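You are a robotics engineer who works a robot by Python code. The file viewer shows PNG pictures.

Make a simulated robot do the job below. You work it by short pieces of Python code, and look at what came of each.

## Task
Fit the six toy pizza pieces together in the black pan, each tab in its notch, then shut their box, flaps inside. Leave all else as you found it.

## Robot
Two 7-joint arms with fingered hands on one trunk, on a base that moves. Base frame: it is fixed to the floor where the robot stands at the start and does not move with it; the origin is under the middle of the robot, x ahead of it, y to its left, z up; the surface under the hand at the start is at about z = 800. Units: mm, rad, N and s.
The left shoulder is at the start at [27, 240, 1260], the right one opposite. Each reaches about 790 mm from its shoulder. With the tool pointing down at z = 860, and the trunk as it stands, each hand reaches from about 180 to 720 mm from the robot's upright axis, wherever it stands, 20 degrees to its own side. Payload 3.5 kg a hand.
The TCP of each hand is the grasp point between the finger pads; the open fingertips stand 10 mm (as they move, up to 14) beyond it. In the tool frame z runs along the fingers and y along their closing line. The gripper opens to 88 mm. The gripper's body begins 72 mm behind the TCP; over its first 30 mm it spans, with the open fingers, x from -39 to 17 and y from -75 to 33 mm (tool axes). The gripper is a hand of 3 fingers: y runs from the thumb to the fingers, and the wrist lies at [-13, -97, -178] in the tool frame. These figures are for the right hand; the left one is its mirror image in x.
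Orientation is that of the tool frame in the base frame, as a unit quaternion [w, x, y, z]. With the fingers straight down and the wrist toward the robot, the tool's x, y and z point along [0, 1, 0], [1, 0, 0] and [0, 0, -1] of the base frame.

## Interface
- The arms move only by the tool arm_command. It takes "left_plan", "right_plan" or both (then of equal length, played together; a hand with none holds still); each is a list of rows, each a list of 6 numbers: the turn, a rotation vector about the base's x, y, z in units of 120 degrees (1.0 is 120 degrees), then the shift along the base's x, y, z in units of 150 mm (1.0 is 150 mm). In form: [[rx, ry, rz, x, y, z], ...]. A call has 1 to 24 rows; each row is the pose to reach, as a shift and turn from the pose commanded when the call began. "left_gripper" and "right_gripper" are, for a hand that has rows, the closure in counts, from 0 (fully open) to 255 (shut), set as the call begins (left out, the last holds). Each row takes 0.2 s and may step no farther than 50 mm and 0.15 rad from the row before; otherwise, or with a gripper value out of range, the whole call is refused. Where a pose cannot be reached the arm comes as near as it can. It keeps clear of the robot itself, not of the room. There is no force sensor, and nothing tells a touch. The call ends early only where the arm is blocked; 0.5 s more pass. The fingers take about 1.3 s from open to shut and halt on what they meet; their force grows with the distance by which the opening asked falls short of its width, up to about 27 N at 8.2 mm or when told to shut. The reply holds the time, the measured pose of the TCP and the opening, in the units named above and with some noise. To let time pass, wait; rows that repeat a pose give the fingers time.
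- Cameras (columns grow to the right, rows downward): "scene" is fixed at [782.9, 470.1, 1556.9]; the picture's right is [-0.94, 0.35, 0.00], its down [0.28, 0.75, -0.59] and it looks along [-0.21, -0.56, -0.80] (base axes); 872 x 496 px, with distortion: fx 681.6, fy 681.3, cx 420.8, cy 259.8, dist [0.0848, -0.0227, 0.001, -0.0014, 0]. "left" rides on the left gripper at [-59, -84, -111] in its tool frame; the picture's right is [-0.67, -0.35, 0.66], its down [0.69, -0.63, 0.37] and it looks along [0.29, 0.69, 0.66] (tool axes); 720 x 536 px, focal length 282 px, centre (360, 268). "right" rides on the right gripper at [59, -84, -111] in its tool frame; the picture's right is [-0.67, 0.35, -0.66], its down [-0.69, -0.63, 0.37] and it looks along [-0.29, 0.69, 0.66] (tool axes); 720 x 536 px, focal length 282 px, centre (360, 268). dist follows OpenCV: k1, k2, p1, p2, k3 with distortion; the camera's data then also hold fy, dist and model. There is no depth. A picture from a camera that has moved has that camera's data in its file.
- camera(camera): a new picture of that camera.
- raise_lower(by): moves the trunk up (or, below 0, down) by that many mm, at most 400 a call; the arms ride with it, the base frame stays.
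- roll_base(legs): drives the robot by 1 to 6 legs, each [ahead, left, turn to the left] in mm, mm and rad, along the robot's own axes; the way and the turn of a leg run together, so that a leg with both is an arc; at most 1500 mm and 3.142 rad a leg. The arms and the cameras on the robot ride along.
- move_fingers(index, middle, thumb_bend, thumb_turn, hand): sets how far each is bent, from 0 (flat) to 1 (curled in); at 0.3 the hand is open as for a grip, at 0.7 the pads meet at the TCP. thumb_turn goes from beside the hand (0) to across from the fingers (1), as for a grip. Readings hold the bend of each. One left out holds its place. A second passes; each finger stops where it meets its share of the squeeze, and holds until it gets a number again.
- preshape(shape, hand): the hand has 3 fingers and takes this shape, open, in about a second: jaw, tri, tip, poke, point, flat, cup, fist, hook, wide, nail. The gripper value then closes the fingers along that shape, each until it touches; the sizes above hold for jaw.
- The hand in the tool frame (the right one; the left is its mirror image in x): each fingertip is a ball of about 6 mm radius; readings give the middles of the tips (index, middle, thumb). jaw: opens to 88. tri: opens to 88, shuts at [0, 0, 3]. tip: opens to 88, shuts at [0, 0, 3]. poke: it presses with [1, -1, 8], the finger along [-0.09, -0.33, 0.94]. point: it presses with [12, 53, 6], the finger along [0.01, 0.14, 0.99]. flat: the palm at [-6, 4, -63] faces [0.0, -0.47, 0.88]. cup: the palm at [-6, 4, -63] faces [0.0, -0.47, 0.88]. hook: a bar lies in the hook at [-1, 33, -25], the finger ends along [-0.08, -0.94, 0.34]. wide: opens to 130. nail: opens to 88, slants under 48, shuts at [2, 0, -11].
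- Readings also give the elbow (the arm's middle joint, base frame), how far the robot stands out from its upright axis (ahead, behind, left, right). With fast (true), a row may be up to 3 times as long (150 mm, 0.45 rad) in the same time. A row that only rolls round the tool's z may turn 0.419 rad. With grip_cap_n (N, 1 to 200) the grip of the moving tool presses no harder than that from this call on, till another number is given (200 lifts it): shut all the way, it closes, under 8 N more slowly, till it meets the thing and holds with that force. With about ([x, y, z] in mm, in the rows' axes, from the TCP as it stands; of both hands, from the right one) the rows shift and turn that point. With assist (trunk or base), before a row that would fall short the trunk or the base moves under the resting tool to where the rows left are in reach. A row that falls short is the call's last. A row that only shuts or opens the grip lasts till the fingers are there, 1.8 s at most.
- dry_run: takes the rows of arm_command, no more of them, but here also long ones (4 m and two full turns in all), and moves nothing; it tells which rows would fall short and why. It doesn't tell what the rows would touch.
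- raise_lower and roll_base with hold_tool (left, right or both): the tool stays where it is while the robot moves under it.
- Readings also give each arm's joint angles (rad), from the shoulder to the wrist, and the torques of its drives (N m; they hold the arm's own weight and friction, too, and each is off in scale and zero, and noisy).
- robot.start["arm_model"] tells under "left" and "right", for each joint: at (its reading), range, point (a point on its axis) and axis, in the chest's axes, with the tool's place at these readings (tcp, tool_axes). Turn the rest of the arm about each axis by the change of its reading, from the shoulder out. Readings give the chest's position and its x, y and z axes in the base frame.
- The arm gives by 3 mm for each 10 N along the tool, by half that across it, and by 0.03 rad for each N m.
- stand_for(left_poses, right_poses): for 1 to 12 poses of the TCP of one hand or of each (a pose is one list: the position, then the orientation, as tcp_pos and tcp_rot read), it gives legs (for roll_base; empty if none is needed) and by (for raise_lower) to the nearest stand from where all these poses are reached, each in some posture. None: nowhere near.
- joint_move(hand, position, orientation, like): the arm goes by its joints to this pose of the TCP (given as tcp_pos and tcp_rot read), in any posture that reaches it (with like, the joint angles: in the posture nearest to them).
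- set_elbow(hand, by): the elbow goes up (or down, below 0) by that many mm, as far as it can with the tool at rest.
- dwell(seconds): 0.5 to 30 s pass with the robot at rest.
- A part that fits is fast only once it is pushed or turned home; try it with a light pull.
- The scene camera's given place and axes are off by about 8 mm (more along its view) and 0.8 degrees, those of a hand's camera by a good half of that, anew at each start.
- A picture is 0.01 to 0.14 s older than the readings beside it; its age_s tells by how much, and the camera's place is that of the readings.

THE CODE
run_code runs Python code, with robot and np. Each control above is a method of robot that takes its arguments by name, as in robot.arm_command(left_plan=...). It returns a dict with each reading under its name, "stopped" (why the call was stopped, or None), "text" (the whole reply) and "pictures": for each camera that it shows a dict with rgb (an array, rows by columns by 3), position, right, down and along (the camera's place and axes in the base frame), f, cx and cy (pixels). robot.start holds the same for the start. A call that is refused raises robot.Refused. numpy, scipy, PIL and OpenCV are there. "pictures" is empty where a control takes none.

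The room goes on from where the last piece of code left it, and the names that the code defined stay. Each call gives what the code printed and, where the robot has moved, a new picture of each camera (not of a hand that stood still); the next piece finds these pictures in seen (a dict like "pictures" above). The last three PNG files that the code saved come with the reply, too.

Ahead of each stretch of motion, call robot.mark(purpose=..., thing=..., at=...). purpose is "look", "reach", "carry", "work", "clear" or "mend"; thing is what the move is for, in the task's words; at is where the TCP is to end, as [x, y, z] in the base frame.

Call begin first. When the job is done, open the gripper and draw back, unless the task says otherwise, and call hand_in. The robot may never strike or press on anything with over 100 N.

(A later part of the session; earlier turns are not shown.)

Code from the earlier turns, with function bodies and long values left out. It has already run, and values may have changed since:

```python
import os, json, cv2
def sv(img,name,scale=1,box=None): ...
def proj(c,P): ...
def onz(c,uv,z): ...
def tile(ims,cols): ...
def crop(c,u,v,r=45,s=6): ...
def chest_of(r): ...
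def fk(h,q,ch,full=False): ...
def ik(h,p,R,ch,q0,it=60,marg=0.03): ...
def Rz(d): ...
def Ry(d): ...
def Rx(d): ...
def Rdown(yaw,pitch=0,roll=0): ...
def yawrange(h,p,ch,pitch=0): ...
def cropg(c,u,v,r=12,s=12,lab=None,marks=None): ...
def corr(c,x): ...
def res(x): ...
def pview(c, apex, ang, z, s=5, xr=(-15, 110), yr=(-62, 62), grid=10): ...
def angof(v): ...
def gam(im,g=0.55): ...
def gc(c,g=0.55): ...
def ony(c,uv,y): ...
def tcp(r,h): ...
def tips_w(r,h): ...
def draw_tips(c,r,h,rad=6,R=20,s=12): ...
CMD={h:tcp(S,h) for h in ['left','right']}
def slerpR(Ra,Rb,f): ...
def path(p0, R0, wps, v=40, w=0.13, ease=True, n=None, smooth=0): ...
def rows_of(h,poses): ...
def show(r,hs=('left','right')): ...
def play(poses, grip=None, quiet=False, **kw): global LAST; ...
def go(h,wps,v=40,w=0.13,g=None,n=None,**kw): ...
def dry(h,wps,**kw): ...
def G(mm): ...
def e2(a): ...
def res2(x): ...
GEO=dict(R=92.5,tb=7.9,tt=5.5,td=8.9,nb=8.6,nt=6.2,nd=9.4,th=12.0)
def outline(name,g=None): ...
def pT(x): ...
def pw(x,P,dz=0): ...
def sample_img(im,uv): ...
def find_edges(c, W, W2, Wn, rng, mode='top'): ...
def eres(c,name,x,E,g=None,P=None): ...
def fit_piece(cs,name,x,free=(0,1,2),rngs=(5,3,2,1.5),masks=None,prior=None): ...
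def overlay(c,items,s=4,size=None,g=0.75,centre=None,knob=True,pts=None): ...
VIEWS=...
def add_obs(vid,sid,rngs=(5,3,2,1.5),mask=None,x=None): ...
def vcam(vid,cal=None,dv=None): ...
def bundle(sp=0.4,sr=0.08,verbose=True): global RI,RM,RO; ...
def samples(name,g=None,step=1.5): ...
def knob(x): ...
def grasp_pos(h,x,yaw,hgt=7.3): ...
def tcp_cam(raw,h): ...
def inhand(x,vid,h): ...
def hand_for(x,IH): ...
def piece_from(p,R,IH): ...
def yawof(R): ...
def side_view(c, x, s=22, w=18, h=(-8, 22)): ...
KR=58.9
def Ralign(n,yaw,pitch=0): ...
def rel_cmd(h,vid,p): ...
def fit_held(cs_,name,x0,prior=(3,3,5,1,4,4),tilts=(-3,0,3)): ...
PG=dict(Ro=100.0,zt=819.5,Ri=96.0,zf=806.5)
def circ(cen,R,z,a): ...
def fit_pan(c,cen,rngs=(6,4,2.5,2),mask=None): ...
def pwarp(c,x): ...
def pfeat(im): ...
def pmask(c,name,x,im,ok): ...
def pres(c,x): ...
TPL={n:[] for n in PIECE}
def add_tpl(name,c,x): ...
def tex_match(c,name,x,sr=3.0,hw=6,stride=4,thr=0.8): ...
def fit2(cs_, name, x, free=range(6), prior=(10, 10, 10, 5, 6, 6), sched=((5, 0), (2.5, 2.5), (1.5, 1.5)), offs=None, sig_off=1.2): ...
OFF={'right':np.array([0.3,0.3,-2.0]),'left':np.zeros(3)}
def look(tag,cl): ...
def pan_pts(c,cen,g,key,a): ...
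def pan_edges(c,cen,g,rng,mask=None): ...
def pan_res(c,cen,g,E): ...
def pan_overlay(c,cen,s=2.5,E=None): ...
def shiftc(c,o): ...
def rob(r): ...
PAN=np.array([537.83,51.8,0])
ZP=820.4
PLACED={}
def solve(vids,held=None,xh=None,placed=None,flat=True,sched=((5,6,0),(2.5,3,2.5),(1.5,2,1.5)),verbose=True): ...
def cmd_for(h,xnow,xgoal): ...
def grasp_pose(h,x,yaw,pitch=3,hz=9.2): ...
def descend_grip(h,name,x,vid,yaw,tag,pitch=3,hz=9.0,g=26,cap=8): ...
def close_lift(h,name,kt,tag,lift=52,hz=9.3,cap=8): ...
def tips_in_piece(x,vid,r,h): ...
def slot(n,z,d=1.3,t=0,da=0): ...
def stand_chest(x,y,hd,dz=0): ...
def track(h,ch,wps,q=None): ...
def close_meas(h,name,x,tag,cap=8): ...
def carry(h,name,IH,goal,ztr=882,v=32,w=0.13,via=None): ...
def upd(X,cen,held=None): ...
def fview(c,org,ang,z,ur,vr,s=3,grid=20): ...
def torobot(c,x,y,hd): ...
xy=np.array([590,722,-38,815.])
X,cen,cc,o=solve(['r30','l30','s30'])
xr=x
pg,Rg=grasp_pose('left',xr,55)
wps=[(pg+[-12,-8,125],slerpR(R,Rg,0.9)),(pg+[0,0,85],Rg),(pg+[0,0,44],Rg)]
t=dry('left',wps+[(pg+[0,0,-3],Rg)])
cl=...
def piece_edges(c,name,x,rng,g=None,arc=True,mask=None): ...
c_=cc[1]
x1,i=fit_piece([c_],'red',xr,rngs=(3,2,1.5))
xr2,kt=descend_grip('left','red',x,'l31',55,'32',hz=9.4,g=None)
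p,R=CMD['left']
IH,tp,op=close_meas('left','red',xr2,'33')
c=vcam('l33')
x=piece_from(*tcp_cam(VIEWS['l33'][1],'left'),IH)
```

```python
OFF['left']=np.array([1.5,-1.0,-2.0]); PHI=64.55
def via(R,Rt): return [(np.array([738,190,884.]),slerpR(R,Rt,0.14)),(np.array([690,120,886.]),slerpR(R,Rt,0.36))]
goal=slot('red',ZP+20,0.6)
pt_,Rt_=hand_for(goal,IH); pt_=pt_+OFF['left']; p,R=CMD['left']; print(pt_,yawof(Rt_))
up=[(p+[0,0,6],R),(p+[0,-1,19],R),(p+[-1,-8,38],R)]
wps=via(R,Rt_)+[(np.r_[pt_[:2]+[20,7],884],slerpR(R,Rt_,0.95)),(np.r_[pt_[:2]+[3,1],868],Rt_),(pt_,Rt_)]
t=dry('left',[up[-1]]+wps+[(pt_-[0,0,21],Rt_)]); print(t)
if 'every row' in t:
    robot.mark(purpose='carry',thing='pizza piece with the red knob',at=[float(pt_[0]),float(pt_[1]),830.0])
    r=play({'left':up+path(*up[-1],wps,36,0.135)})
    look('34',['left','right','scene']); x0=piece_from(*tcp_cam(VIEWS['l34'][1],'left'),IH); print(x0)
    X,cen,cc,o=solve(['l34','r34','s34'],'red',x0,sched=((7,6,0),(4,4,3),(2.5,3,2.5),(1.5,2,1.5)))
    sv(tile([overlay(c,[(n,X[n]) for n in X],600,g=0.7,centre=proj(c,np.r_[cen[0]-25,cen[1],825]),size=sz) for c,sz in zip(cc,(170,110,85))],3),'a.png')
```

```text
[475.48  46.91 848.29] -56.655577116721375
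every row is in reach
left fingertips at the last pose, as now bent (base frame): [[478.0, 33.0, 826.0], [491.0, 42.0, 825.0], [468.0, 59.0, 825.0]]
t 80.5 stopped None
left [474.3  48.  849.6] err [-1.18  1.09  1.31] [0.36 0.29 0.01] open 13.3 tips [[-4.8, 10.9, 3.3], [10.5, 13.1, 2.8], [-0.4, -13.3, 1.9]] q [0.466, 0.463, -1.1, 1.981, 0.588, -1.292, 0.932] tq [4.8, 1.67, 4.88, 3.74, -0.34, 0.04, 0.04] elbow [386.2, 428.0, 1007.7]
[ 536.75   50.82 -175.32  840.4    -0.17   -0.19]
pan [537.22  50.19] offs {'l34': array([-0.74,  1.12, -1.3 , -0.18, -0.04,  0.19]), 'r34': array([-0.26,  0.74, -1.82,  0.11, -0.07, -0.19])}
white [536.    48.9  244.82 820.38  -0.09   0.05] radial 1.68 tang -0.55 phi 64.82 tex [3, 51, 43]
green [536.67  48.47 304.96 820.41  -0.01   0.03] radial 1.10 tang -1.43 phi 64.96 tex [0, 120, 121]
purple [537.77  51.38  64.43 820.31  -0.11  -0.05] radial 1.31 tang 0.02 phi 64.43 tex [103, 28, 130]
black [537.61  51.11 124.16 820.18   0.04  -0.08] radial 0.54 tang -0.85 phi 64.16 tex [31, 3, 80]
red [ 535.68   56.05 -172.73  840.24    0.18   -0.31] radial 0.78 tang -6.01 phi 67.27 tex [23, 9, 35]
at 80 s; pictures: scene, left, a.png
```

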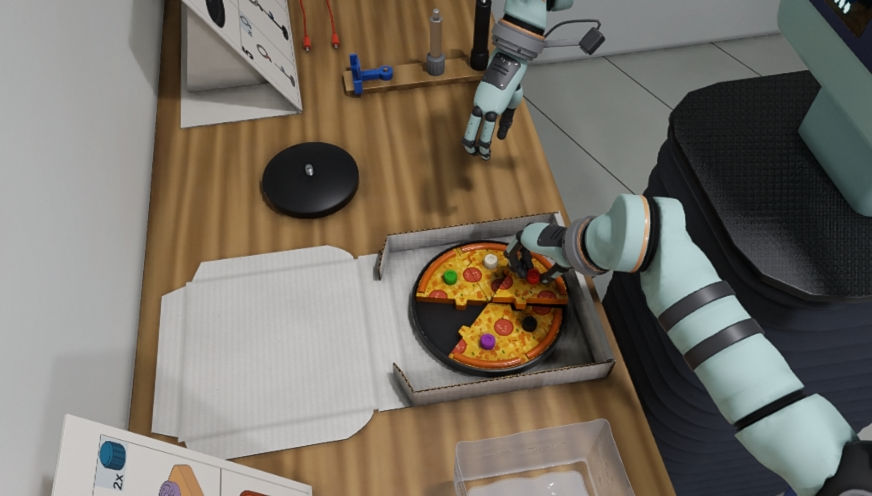

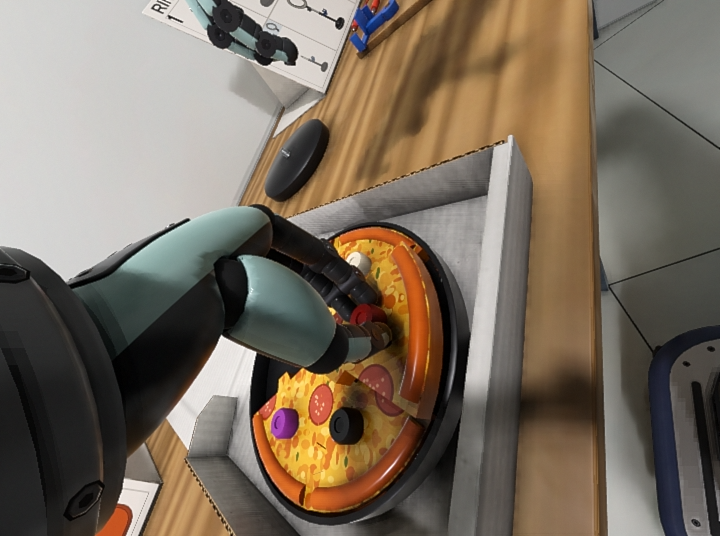

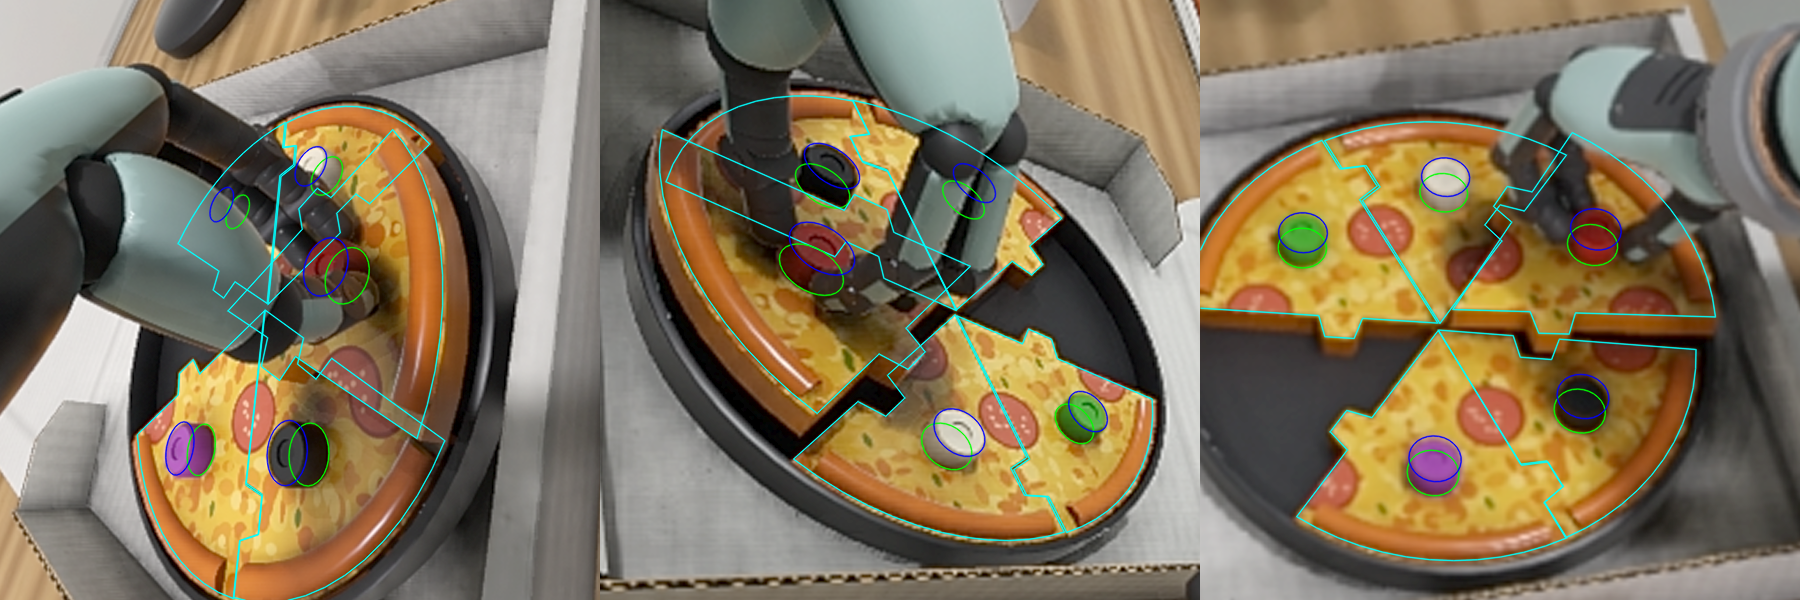

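```python
upd(X,cen,'red'); GEO['R']=93.4
def dense(name,x,step=1.0):
    o=pw(np.r_[x[:3],0],outline(name))[:,:2]; return np.concatenate([np.linspace(o[i],o[i+1],max(2,int(np.linalg.norm(o[i+1]-o[i])/step)+1)) for i in range(len(o)-1)]),o
def sdist(P,o):
    a=o[:-1][None]; b=o[1:][None]; p=P[:,None]; t=np.clip(((p-a)*(b-a)).sum(-1)/((b-a)**2).sum(-1),0,1); d=np.linalg.norm(p-a-t[...,None]*(b-a),axis=-1).min(1)
    cr_=((a[...,1]>p[...,1])!=(b[...,1]>p[...,1]))&(p[...,0]<(b[...,0]-a[...,0])*(p[...,1]-a[...,1])/(b[...,1]-a[...,1]+1e-12)+a[...,0])
    return np.where(cr_.sum(1)%2==1,-d,d)
def clear(name,x,placed=None):
    placed=placed or PLACED; P,o=dense(name,x,2); out={'rim':PG['Ri']-np.linalg.norm(P-PAN[:2],axis=1).max()}
    for n,y in placed.items():
        if n==name: continue
        Q,oq=dense(n,y,2); out[n]=min(sdist(P,oq).min(),sdist(Q,o).min())
    return out
from scipy.optimize import minimize
def best_pose(name,x0):
    f=lambda y:np.log(np.exp(-8*np.array(list(clear(name,np.r_[y,0]).values()))).sum())/8
    s=minimize(f,x0[:3],method='Nelder-Mead',options=dict(initial_simplex=x0[:3]+np.r_[np.zeros((1,3)),np.eye(3)*0.5],xatol=0.02,fatol=0.005)); print(name,s.x,{k:round(v,2) for k,v in clear(name,s.x).items()}); return s.x
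bp=best_pose('red',slot('red',ZP,0.8))
ps=[cmd_for('left',X['red'],np.r_[bp,ZP+z,0,0]) for z in (17,14.5)]
robot.mark(purpose='carry',thing='pizza piece with the red knob',at=[float(ps[-1][0][0]),float(ps[-1][0][1]),830.0])
r=play({'left':ps})
look('35',['left','right','scene'])
X,cen,cc,o=solve(['l35','r35','s35'],'red',np.r_[bp,ZP+14.5,0,0]); upd(X,cen,'red'); print(clear('red',X['red'])); bp=best_pose('red',np.r_[bp,0])
```

```text
red [536.32  49.42 183.07] {'rim': np.float64(0.34), 'white': np.float64(0.26), 'green': np.float64(0.99), 'purple': np.float64(2.44), 'black': np.float64(0.29)}
t 81.2 stopped None
left [474.9  45.4 844.2] err [-0.67  0.72  1.26] [-0.1  -0.09  0.2 ] open 13.1 tips [[-4.8, 10.9, 3.3], [10.5, 13.1, 2.8], [0.0, -12.0, 2.5]] q [0.496, 0.48, -1.124, 1.953, 0.611, -1.216, 0.857] tq [4.58, 0.65, 4.65, 3.43, -0.39, 0.21, 0.01] elbow [400.7, 430.4, 1014.2]
pan [537.19  50.14] offs {'l35': array([-0.26,  1.18, -0.74, -0.13,  0.03,  0.1 ]), 'r35': array([-0.09,  0.91, -1.74,  0.05, -0.09, -0.17])}
white [535.98  48.88 244.84 820.29   0.05  -0.02] radial 1.66 tang -0.56 phi 64.84 tex [9, 46, 35]
green [536.65  48.46 304.96 820.39  -0.01   0.01] radial 1.07 tang -1.40 phi 64.96 tex [0, 120, 122]
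purple [537.74  51.37  64.41 820.29  -0.08   0.01] radial 1.34 tang 0.03 phi 64.41 tex [108, 20, 129]
black [537.65  51.13 124.22 820.22   0.01  -0.05] radial 0.55 tang -0.94 phi 64.22 tex [35, 3, 85]
red [536.72  47.6  181.23 834.65   1.05   0.09] radial 0.52 tang 2.53 phi 61.23 tex [16, 9, 34]
{'rim': np.float64(-0.2280107002347762), 'white': np.float64(-1.2262508378372434), 'green': np.float64(0.004166732027395801), 'purple': np.float64(3.787841445469966), 'black': np.float64(-1.2301068661725052)}
red [536.32  49.39 183.09] {'rim': np.float64(0.37), 'white': np.float64(0.24), 'green': np.float64(0.96), 'purple': np.float64(2.44), 'black': np.float64(0.28)}
at 81 s; pictures: scene, left
```

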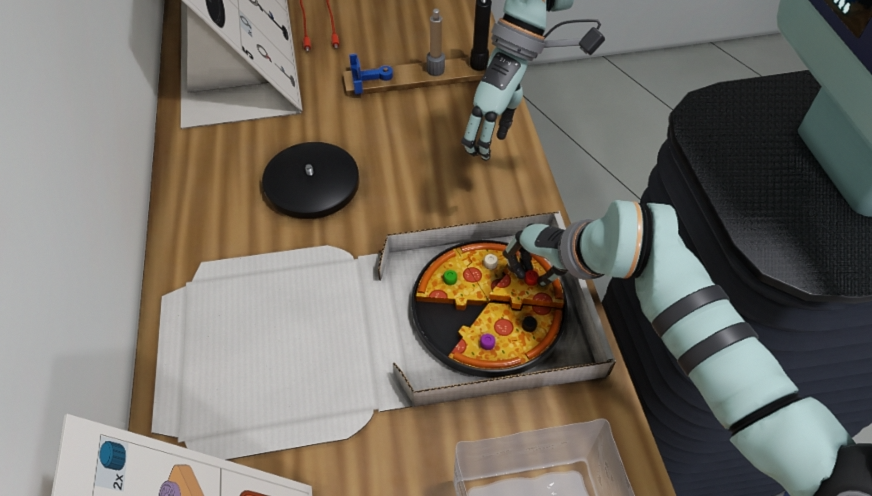

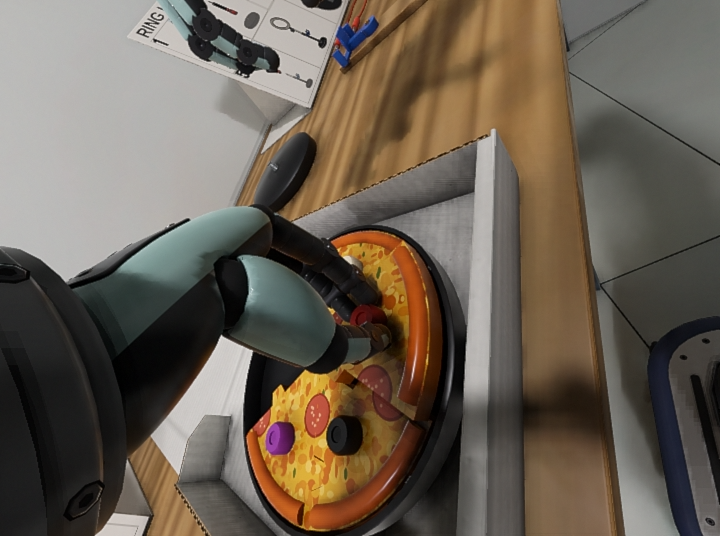

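```python
ps=[cmd_for('left',X['red'],np.r_[bp,ZP+z,0,0]) for z in (13.8,12.3,9)]
r=play({'left':ps})
look('36',['left','right','scene'])
X,cen,cc,o=solve(['l36','r36','s36'],'red',np.r_[bp,ZP+10,0,0]); upd(X,cen,'red'); print(clear('red',X['red'])); bp=best_pose('red',np.r_[bp,0])
sv(tile([gam(crop(cc[0],385,335,110,3.5),0.7),gam(crop(cc[1],215,190,77,5),0.7)],2),'a.png')
```

```text
t 82.3 stopped None
left [473.7  44.9 839.3] err [-1.61  0.57  1.64] [ 0.02  0.25 -0.23] open 13.3 tips [[-4.8, 10.9, 3.3], [10.5, 13.1, 2.8], [0.0, -12.0, 2.5]] q [0.487, 0.459, -1.122, 1.937, 0.599, -1.253, 0.883] tq [4.92, 0.13, 4.27, 3.61, -0.42, 0.19, 0.02] elbow [389.9, 424.4, 1011.2]
pan [537.13  50.13] offs {'l36': array([-1.82,  1.21,  0.29, -0.13, -0.08,  0.19]), 'r36': array([-0.37,  0.86, -1.53,  0.07, -0.06, -0.18])}
white [536.05  48.8  244.7  820.32   0.02  -0.02] radial 1.67 tang -0.40 phi 64.70 tex [10, 52, 48]
green [536.58  48.42 304.97 820.39  -0.01   0.02] radial 1.09 tang -1.43 phi 64.97 tex [0, 120, 121]
purple [537.67  51.34  64.41 820.3   -0.06  -0.01] radial 1.32 tang 0.03 phi 64.41 tex [107, 20, 129]
black [537.6   51.11 124.25 820.22  -0.    -0.1 ] radial 0.54 tang -0.94 phi 64.25 tex [42, 3, 84]
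red [536.31  49.4  182.98 829.88   0.31  -0.35] radial 0.85 tang 0.68 phi 62.98 tex [21, 9, 36]
{'rim': np.float64(0.4251832667904125), 'white': np.float64(0.28695124545499573), 'green': np.float64(0.9735295440497337), 'purple': np.float64(2.3633174035881614), 'black': np.float64(0.0384896060081427)}
red [536.3   49.3  183.12] {'rim': np.float64(0.37), 'white': np.float64(0.28), 'green': np.float64(0.89), 'purple': np.float64(2.45), 'black': np.float64(0.36)}
at 82 s; pictures: scene, left, a.png
```

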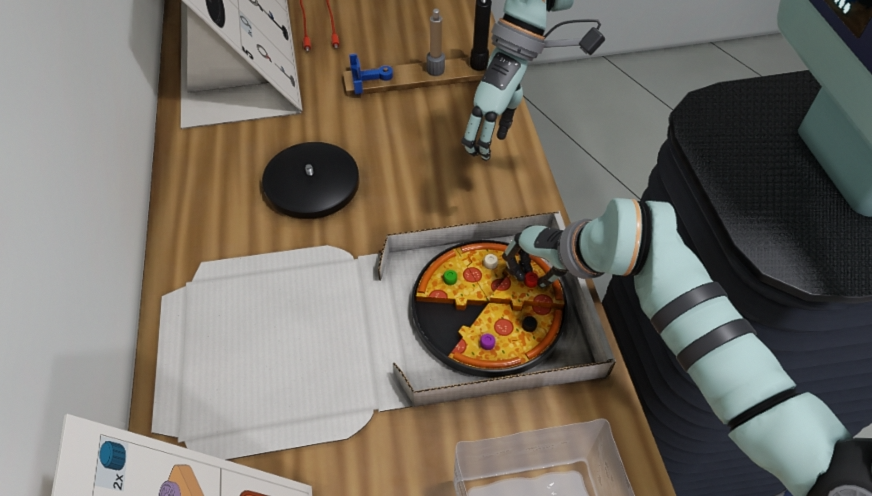

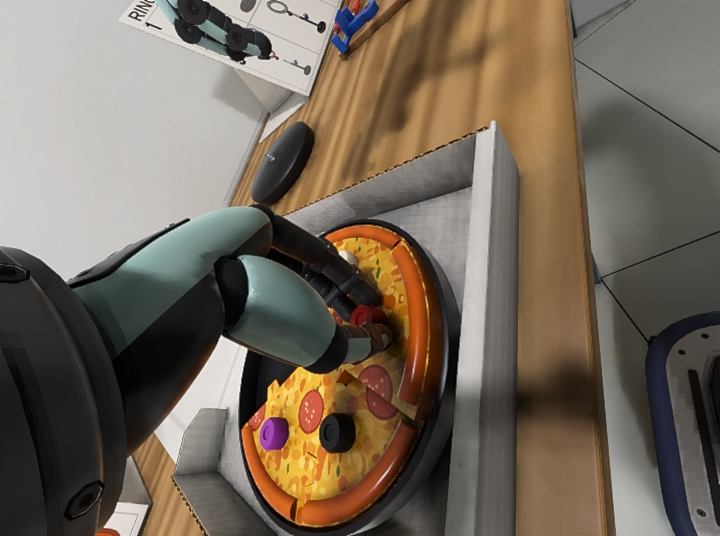

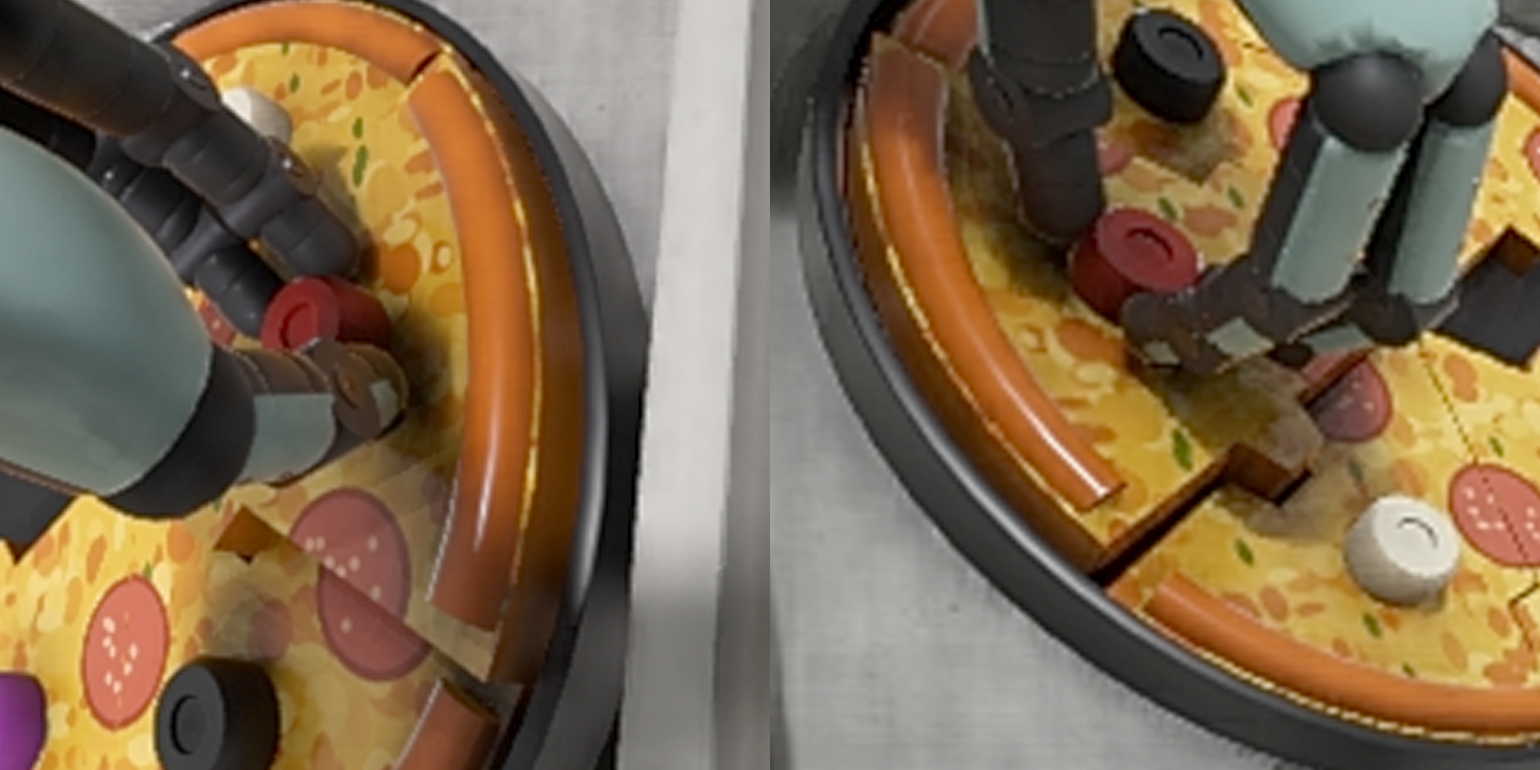

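```python
ps=[cmd_for('left',X['red'],np.r_[bp,ZP+z,0,0]) for z in (5,1.5,-0.6)]
r=play({'left':ps})
look('37',['left','right','scene'])
X,cen,cc,o=solve(['l37','r37','s37'],'red',np.r_[bp,ZP,0,0]); upd(X,cen); print(clear('red',X['red']))
by_=best_pose('yellow',slot('yellow',ZP,0.8))
```

```text
t 83.1 stopped None
left [473.   45.5 828.9] err [-2.28  1.47  1.35] [ 0.14  0.24 -0.37] open 13.3 tips [[-4.8, 10.9, 3.3], [10.5, 13.1, 2.8], [0.0, -12.0, 2.5]] q [0.482, 0.449, -1.133, 1.908, 0.579, -1.232, 0.874] tq [4.61, 1.53, 4.49, 3.44, -0.38, 0.14, -0.03] elbow [391.6, 423.6, 1010.0]
pan [537.    49.99] offs {'l37': array([-1.34, -0.06, -0.74, -0.04, -0.01,  0.11]), 'r37': array([-0.51,  0.92, -1.54,  0.03, -0.09, -0.2 ])}
white [536.01  48.76 244.71 820.28   0.05  -0.04] radial 1.54 tang -0.37 phi 64.71 tex [12, 58, 49]
green [536.54  48.37 304.98 820.34  -0.01  -0.  ] radial 1.07 tang -1.31 phi 64.98 tex [0, 120, 121]
purple [537.65  51.3   64.43 820.26  -0.09  -0.01] radial 1.46 tang -0.02 phi 64.43 tex [105, 27, 129]
black [537.49  51.05 124.16 820.17  -0.01  -0.1 ] radial 0.60 tang -0.99 phi 64.16 tex [45, 8, 83]
red [536.13  48.93 183.06 820.54  -0.27  -0.02] radial 0.93 tang 1.01 phi 63.06 tex [21, 10, 35]
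{'rim': np.float64(0.19802736573277002), 'white': np.float64(0.08241318963401568), 'green': np.float64(0.6992948849809899), 'purple': np.float64(2.8122933314887715), 'black': np.float64(0.5327249345988426)}
yellow [537.87  50.64 363.67] {'rim': np.float64(0.43), 'white': np.float64(2.64), 'green': np.float64(0.47), 'purple': np.float64(0.41), 'black': np.float64(0.56), 'red': np.float64(2.43)}
at 83 s; pictures: scene, left
```

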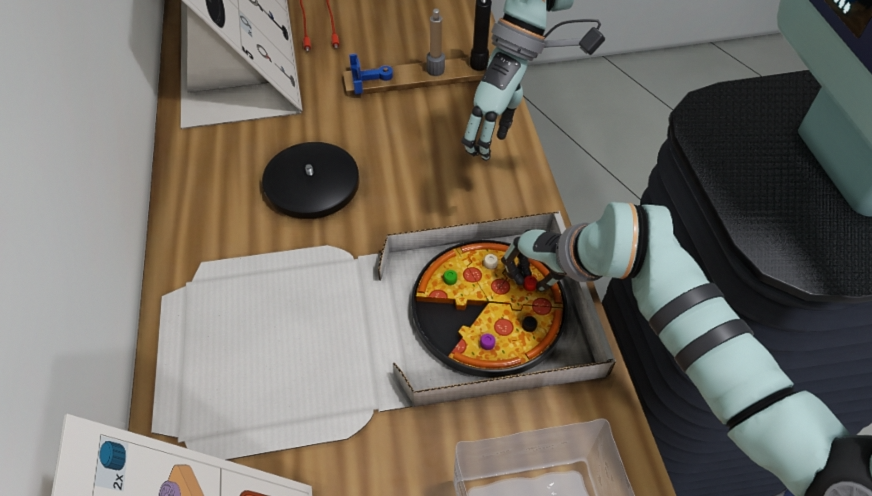

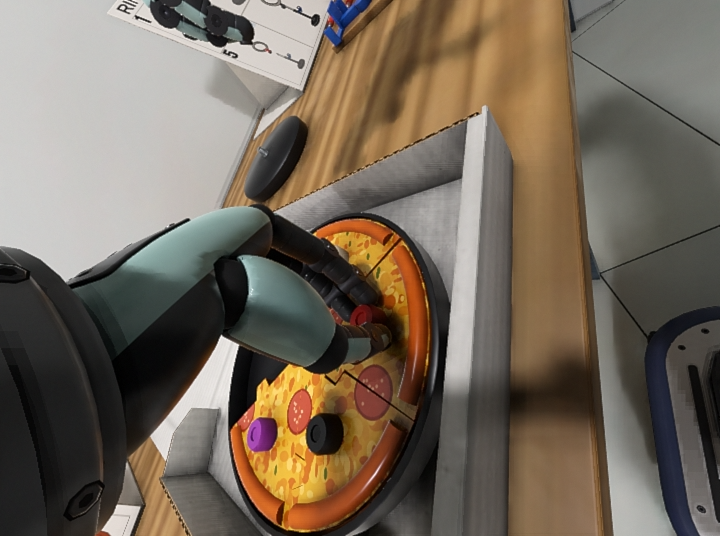

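```python
x,i=fit_piece([vcam('l0')],'yellow',xy,rngs=(4,3,2,1.5),prior=(10,10,6)); print(x,i,knob(x)); 
kk=onz(vcam('l0'),(215+(770-544-272)/8,433+(752-544-272)/8),820); print(kk)
xy0=np.r_[(kk-KR*e2(-38))[:2],-38,814.5]
pn,R=CMD['left']
robot.mark(purpose='clear',thing='pizza piece with the red knob',at=[float(pn[0]),float(pn[1]),880.0])
play({'left':[(pn,R)]},{'left':G(21)},quiet=True)
pg,Rg=grasp_pose('left',xy0,-6); print(pg)
wps=[(pn+[12,20,75],slerpR(R,Rg,0.08)),(np.array([530,185,945.]),slerpR(R,Rg,0.35)),(np.array([600,480,950.]),slerpR(R,Rg,0.8)),(pg+[-6,-35,80],Rg),(pg+[0,0,52],Rg)]
t=dry('left',wps+[(pg-[0,0,3],Rg)]); print(t)
robot.mark(purpose='reach',thing='pizza piece with the yellow knob',at=list(map(float,pg)))
if 'every row' in t:
    r=play({'left':[(pn+[0,0,8],R),(pn+[0,0,27],R)]+path(pn+[0,0,27],R,wps,v=46,w=0.135)},{'left':G(25)})
    cl,cs,cr=look('38',['left','scene','right'])
    X,cen,cc,o=solve(['r38','s38']); upd(X,cen)
```

```text
[574.13 720.35 -29.79 815.  ] {'n': 39, 'inl': 27, 'med': 0.21, 'sd': array([1.12, 1.09, 1.19])} [625.25 691.08 815.  ]
[628.07 666.37 820.  ]
[628.08 664.36 823.72]
every row is in reach
left fingertips at the last pose, as now bent (base frame): [[642.0, 659.0, 820.0], [645.0, 674.0, 820.0], [611.0, 668.0, 819.0]]
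t 88.7 stopped None
left [625.8 666.9 875.2] err [-2.28  2.54 -0.52] [-0.07  0.16 -0.16] open 26.6 tips [[-4.9, 16.9, 3.0], [9.0, 19.0, 2.9], [-0.2, -19.1, 2.7]] q [-0.127, 1.454, -0.422, 1.361, 1.997, -0.349, -0.349] tq [2.61, 19.3, 7.03, 0.32, 0.06, 0.18, -0.04] elbow [286.8, 654.4, 1213.8]
pan [537.15  50.1 ] offs {'r38': array([-0.94,  0.29, -0.64,  0.04, -0.24, -0.16])}
white [536.03  48.71 244.74 820.31  -0.09  -0.04] radial 1.74 tang -0.42 phi 64.74 tex [80, 64]
green [536.56  48.35 304.97 820.34   0.01   0.04] radial 1.09 tang -1.49 phi 64.97 tex [120, 121]
purple [537.68  51.34  64.44 820.32  -0.05   0.02] radial 1.34 tang 0.06 phi 64.44 tex [119, 129]
black [537.6   51.18 124.24 820.23  -0.    -0.04] radial 0.64 tang -0.98 phi 64.24 tex [72, 85]
red [536.21  49.29 183.15 820.15  -0.02  -0.02] radial 0.98 tang 0.76 phi 63.15 tex [76, 79]
at 89 s; pictures: scene, left
```

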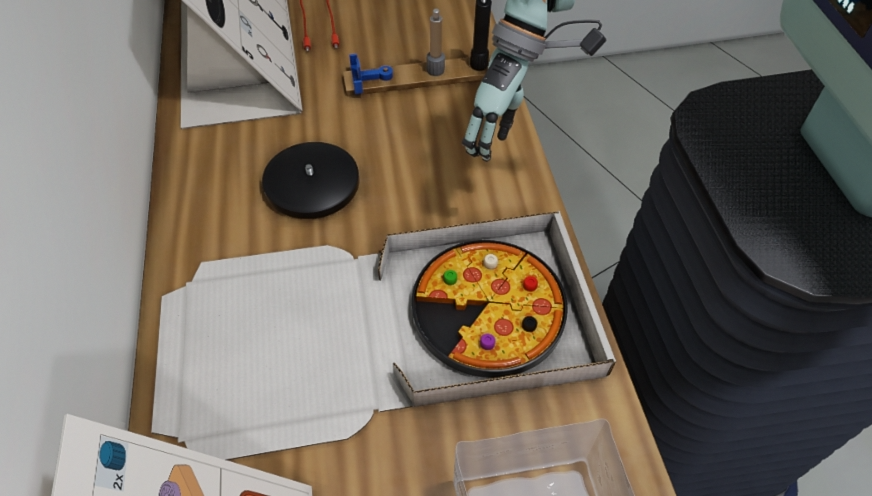

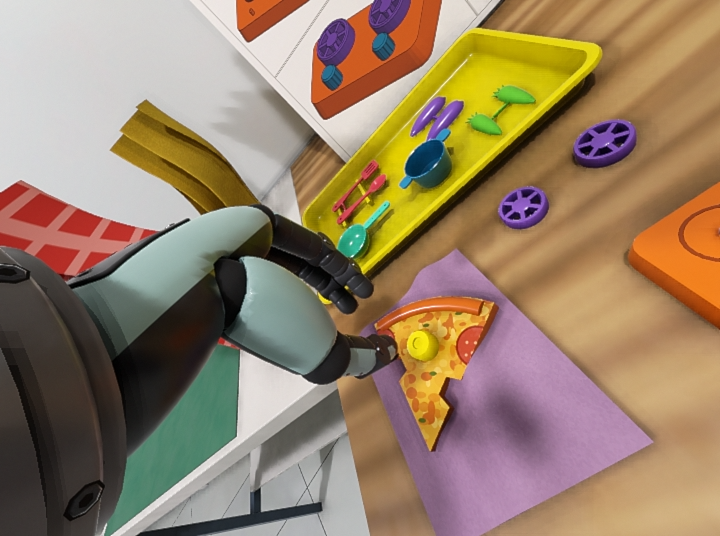

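```python
ap=onz(cl,(431.5,450),814.5); cw=onz(cl,(494,303),814.5); print(ap,cw,np.linalg.norm(cw-ap),angof(cw-ap)+30)
x,i=fit_piece([cl],'yellow',np.r_[ap[:2],angof(cw-ap)+30,814.5],free=(0,1,2,3),rngs=(6,4,3,2,1.5),prior=(10,10,10,3)); print(x,i,knob(x))
x6,i=fit_piece([cl],'yellow',np.r_[x,0,0],free=range(6),rngs=(2,1.5),prior=(10,10,10,3,3,3)); print(x6,i)
xy1=x
sv(overlay(cl,[('yellow',x)],800,g=0.9),'a.png')
```

```text
[581.28 705.66 814.5 ] [616.31 620.55 814.5 ] 92.0379077075525 -37.62889563731687
[580.8  706.65 -37.71 815.67] {'n': 84, 'inl': 83, 'med': 0.09, 'sd': array([0.15, 0.19, 0.06, 0.42])} [627.4  670.62 815.67]
[580.75 706.58 -37.33 814.95   0.18   0.91] {'n': 84, 'inl': 83, 'med': 0.07, 'sd': array([0.2 , 0.2 , 0.19, 0.56, 0.29, 0.41])}
at 89 s; pictures: a.png
```

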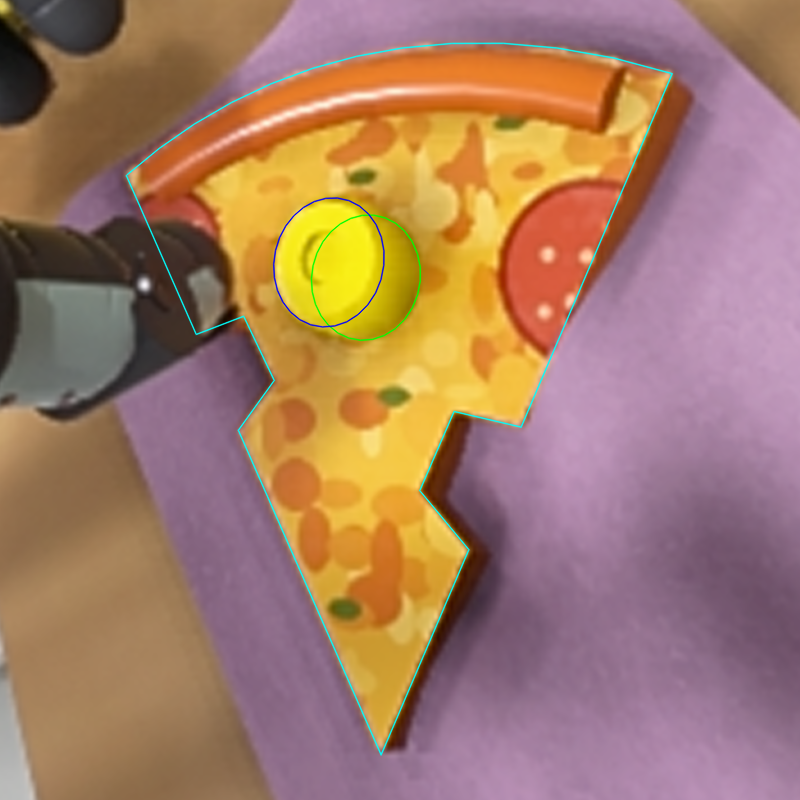

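```python
add_tpl('yellow',cl,x6)
xy1[3]=815.2
xy2,kt=descend_grip('left','yellow',xy1,'l38',-6,'39',hz=9.6,g=None)
```

```text
grasp [627.38 668.61 824.82] cmd [628.67 664.04 823.39]
t 90.5 stopped None
left [628.9 666.1 823.3] err [ 0.23  2.06 -0.09] [ 0.01  0.24 -0.  ] open 26.6 tips [[-4.9, 16.9, 3.0], [9.0, 19.0, 2.9], [-0.2, -19.1, 2.7]] q [-0.052, 1.276, -0.431, 1.21, 1.958, -0.38, -0.45] tq [2.76, 20.59, 6.18, 0.87, -0.03, 0.16, 0.05] elbow [293.5, 639.7, 1157.1]
[582.32 706.07 -37.72 814.16] {'tex': [50], 'edge': [71], 'inl': 0.94, 'sd': array([0.08, 0.07, 0.05, 0.12]), 'off': array([], shape=(0, 3), dtype=float64)} knob in tool [ 3.48 -1.5  10.35]
at 90 s; pictures: scene, left, a.png
```

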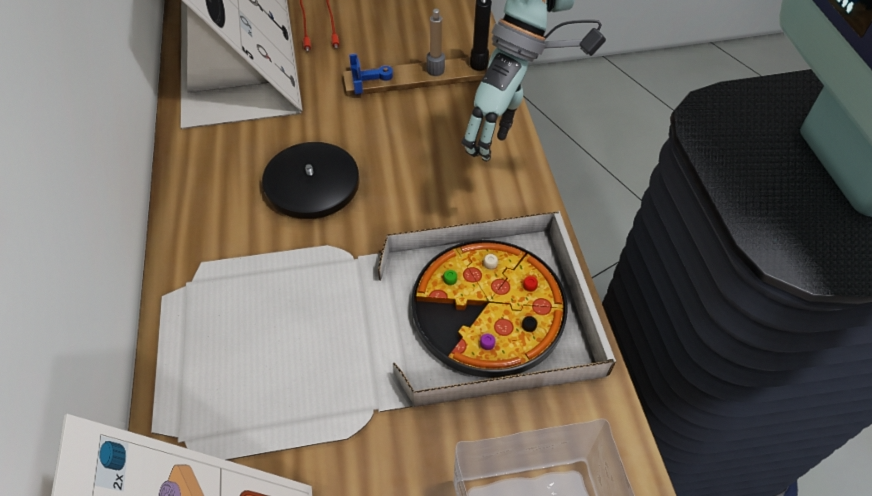

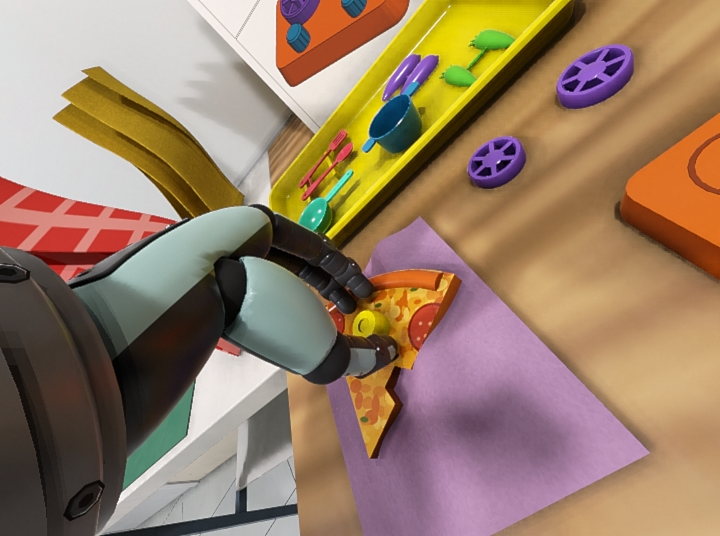

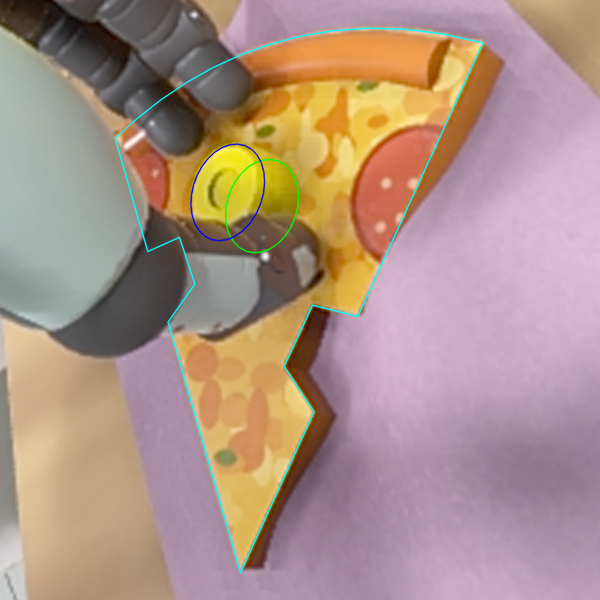

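```python
p,R=CMD['left']; play({'left':[(p+R@[1.3,-1.0,1.1],R)]},quiet=True)
IH,tp,op=close_meas('left','yellow',xy2,'40')
by_=best_pose('yellow',np.r_[by_,0])
if tp[:,2].max()<8.6 and 9<op<16:
    pt_,Rt_=hand_for(np.r_[by_,ZP+20,0,0],IH); pt_=pt_+OFF['left']; p,R=CMD['left']; print(pt_,yawof(Rt_))
    up=[(p+[0,0,6],R),(p+[0,0,19],R),(p+[0,-5,42],R)]
    wps=[(np.array([622,570,925.]),slerpR(R,Rt_,0.1)),(np.array([615,460,953.]),slerpR(R,Rt_,0.25)),(np.array([600,175,953.]),slerpR(R,Rt_,0.75)),(np.r_[pt_[:2]+[0,45],915],slerpR(R,Rt_,0.95)),(np.r_[pt_[:2]+[0,4],875],Rt_),(pt_,Rt_)]
    t=dry('left',[up[-1]]+wps+[(pt_-[0,0,21],Rt_)]); print(t)
    if 'every row' in t:
        robot.mark(purpose='carry',thing='pizza piece with the yellow knob',at=[float(pt_[0]),float(pt_[1]),830.0])
        r=play({'left':up+path(*up[-1],wps,37,0.135)})
        look('41',['left','right','scene']); x0=piece_from(*tcp_cam(VIEWS['l41'][1],'left'),IH); print(x0)
        x0,i=fit2([vcam('l41')],'yellow',x0,sched=((8,0),(4,3),(2,2))); print(x0,i)
        X,cen,cc,o=solve(['l41','r41','s41'],'yellow',x0,sched=((7,6,0),(4,4,3),(2.5,3,2.5),(1.5,2,1.5)))
        sv(tile([overlay(c,[(n,X[n]) for n in X],600,g=0.7,centre=proj(c,np.r_[cen[0]+25,cen[1],825]),size=sz) for c,sz in zip(cc,(170,110,85))],3),'a.png')
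```

```text
t 92.2 stopped None
left [628.1 666.2 823.8] err [0.23 0.77 1.56] [-0.08  0.16  0.16] open 13.6 tips [[-4.5, 9.2, 3.2], [9.9, 11.8, 2.9], [0.1, -16.9, 2.7]] q [-0.058, 1.272, -0.422, 1.206, 1.963, -0.384, -0.461] tq [2.3, 19.74, 6.17, 0.67, -0.03, 0.13, 0.02] elbow [290.5, 637.0, 1159.1]
[579.69 704.66 -36.42 813.99   0.08   0.75] {'tex': [51], 'edge': [72], 'inl': 0.96, 'sd': array([0.1 , 0.09, 0.15, 0.16, 0.2 , 0.23]), 'off': array([], shape=(0, 3), dtype=float64)} tips [[ 12.32  -1.37   8.03]
 [  7.2   12.34   8.32]
 [-12.46 -10.71   6.88]]
yellow [537.96  50.72 363.8 ] {'rim': np.float64(0.49), 'white': np.float64(2.79), 'green': np.float64(0.52), 'purple': np.float64(0.47), 'black': np.float64(0.58), 'red': np.float64(2.25)}
[600.32  51.52 849.01] 34.46725364340028
every row is in reach
left fingertips at the last pose, as now bent (base frame): [[610.0, 54.0, 827.0], [604.0, 67.0, 827.0], [586.0, 43.0, 825.0]]
t 98.0 stopped None
left [599.   52.1 849.1] err [-1.32  0.58  0.09] [0.2  0.2  0.02] open 0.3 tips [[-6.4, 3.5, 3.4], [10.4, 2.0, 2.5], [1.6, -3.0, 2.5]] q [0.686, 0.0, -0.935, 1.319, 0.677, -2.314, 2.621] tq [6.9, -4.08, 3.91, 3.52, -0.65, -0.29, 0.01] elbow [408.0, 277.2, 1022.8]
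[538.08  51.72   3.87 838.44   0.11   0.01]
[537.82  48.66   2.69 839.91   3.55   3.92] {'tex': [0], 'edge': [17], 'inl': 0.41, 'sd': array([0.93, 3.54, 3.29, 2.62, 2.85, 4.22]), 'off': array([], shape=(0, 3), dtype=float64)}
pan [537.26  49.89] offs {'l41': array([-1.79, -1.3 ,  0.27, -0.1 ,  0.07,  0.17]), 'r41': array([-0.3 , -0.37, -0.35,  0.1 , -0.17, -0.11])}
white [536.1   48.82 244.83 820.38  -0.08   0.03] radial 1.46 tang -0.59 phi 64.83 tex [32, 71, 54]
green [536.71  48.41 304.86 820.39   0.12   0.12] radial 0.90 tang -1.29 phi 64.86 tex [109, 91, 33]
purple [537.77  51.34  64.51 820.39  -0.01   0.02] radial 1.53 tang 0.16 phi 64.51 tex [41, 113, 128]
black [537.66  51.29 124.26 820.35  -0.02  -0.03] radial 0.93 tang -1.12 phi 64.26 tex [0, 63, 83]
red [536.25  49.29 183.08 820.24  -0.04  -0.03] radial 1.03 tang 0.55 phi 63.08 tex [0, 76, 79]
yellow [533.98  47.3    0.95 841.58   3.55   3.67] radial -3.32 tang -2.53 phi 60.95 tex [0, 0, 0]
at 98 s; pictures: scene, left, a.png
```

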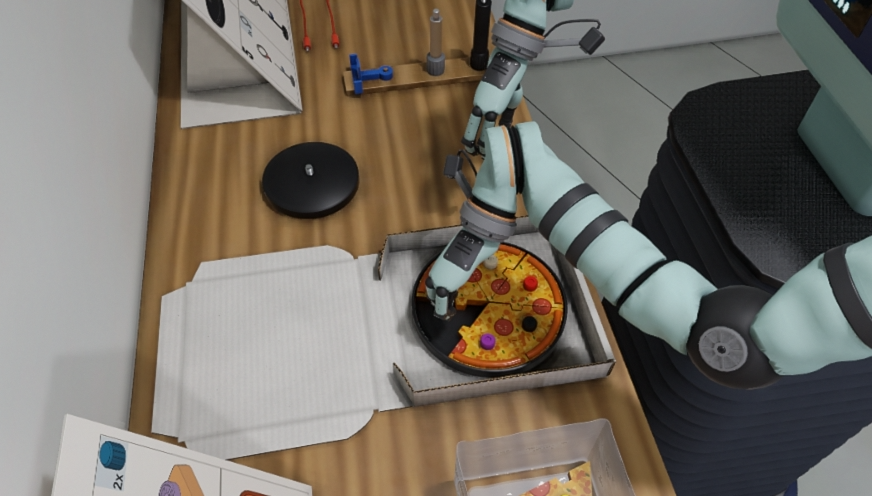

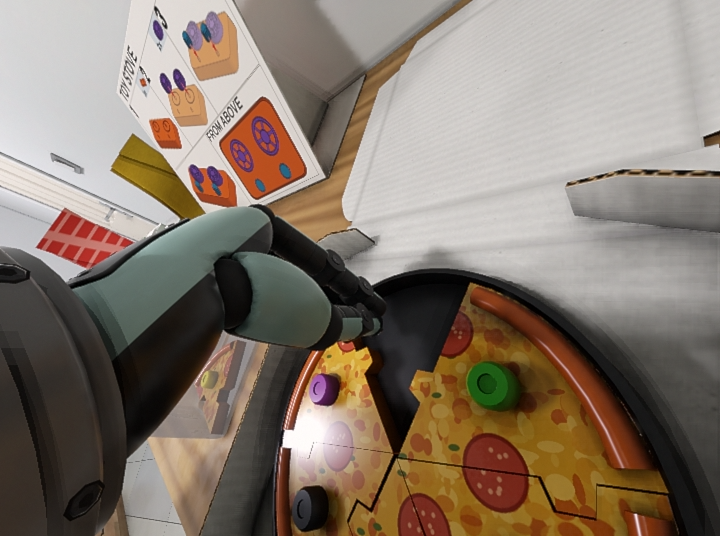

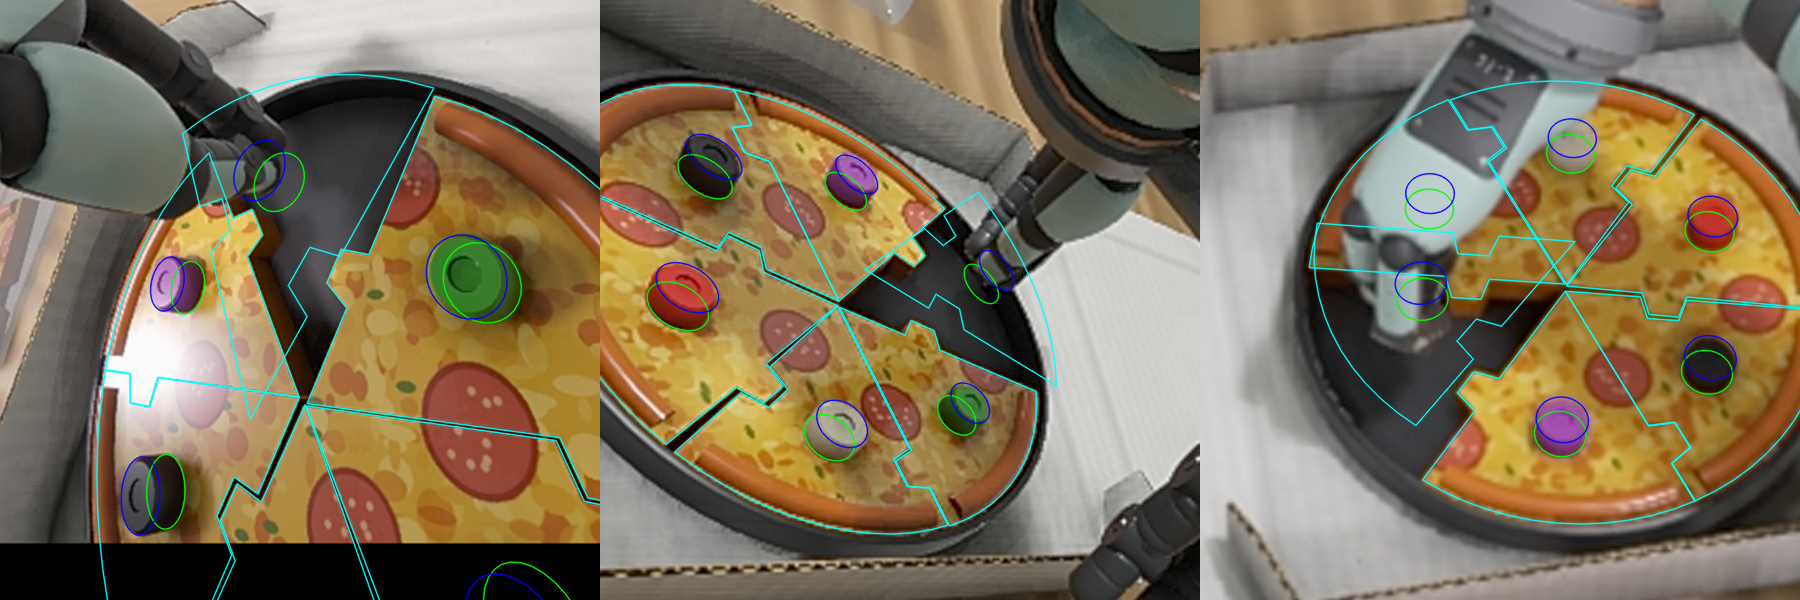

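```python
upd({k:v for k,v in X.items() if k!='yellow'},cen)
l41,r41,s41=cc
sv(tile([gam(crop(l41,205,385,65,6),0.9),gam(crop(r41,260,45,65,6),0.9)],2),'a.png')
sv(tile([crop(s41,545,440,95,4),crop(vcam('s38'),545,440,95,4)],2),'b.png')
sv(gam(r41['rgb'],0.9),'c.png',2)
```

```text
at 98 s; pictures: a.png, b.png, c.png
```

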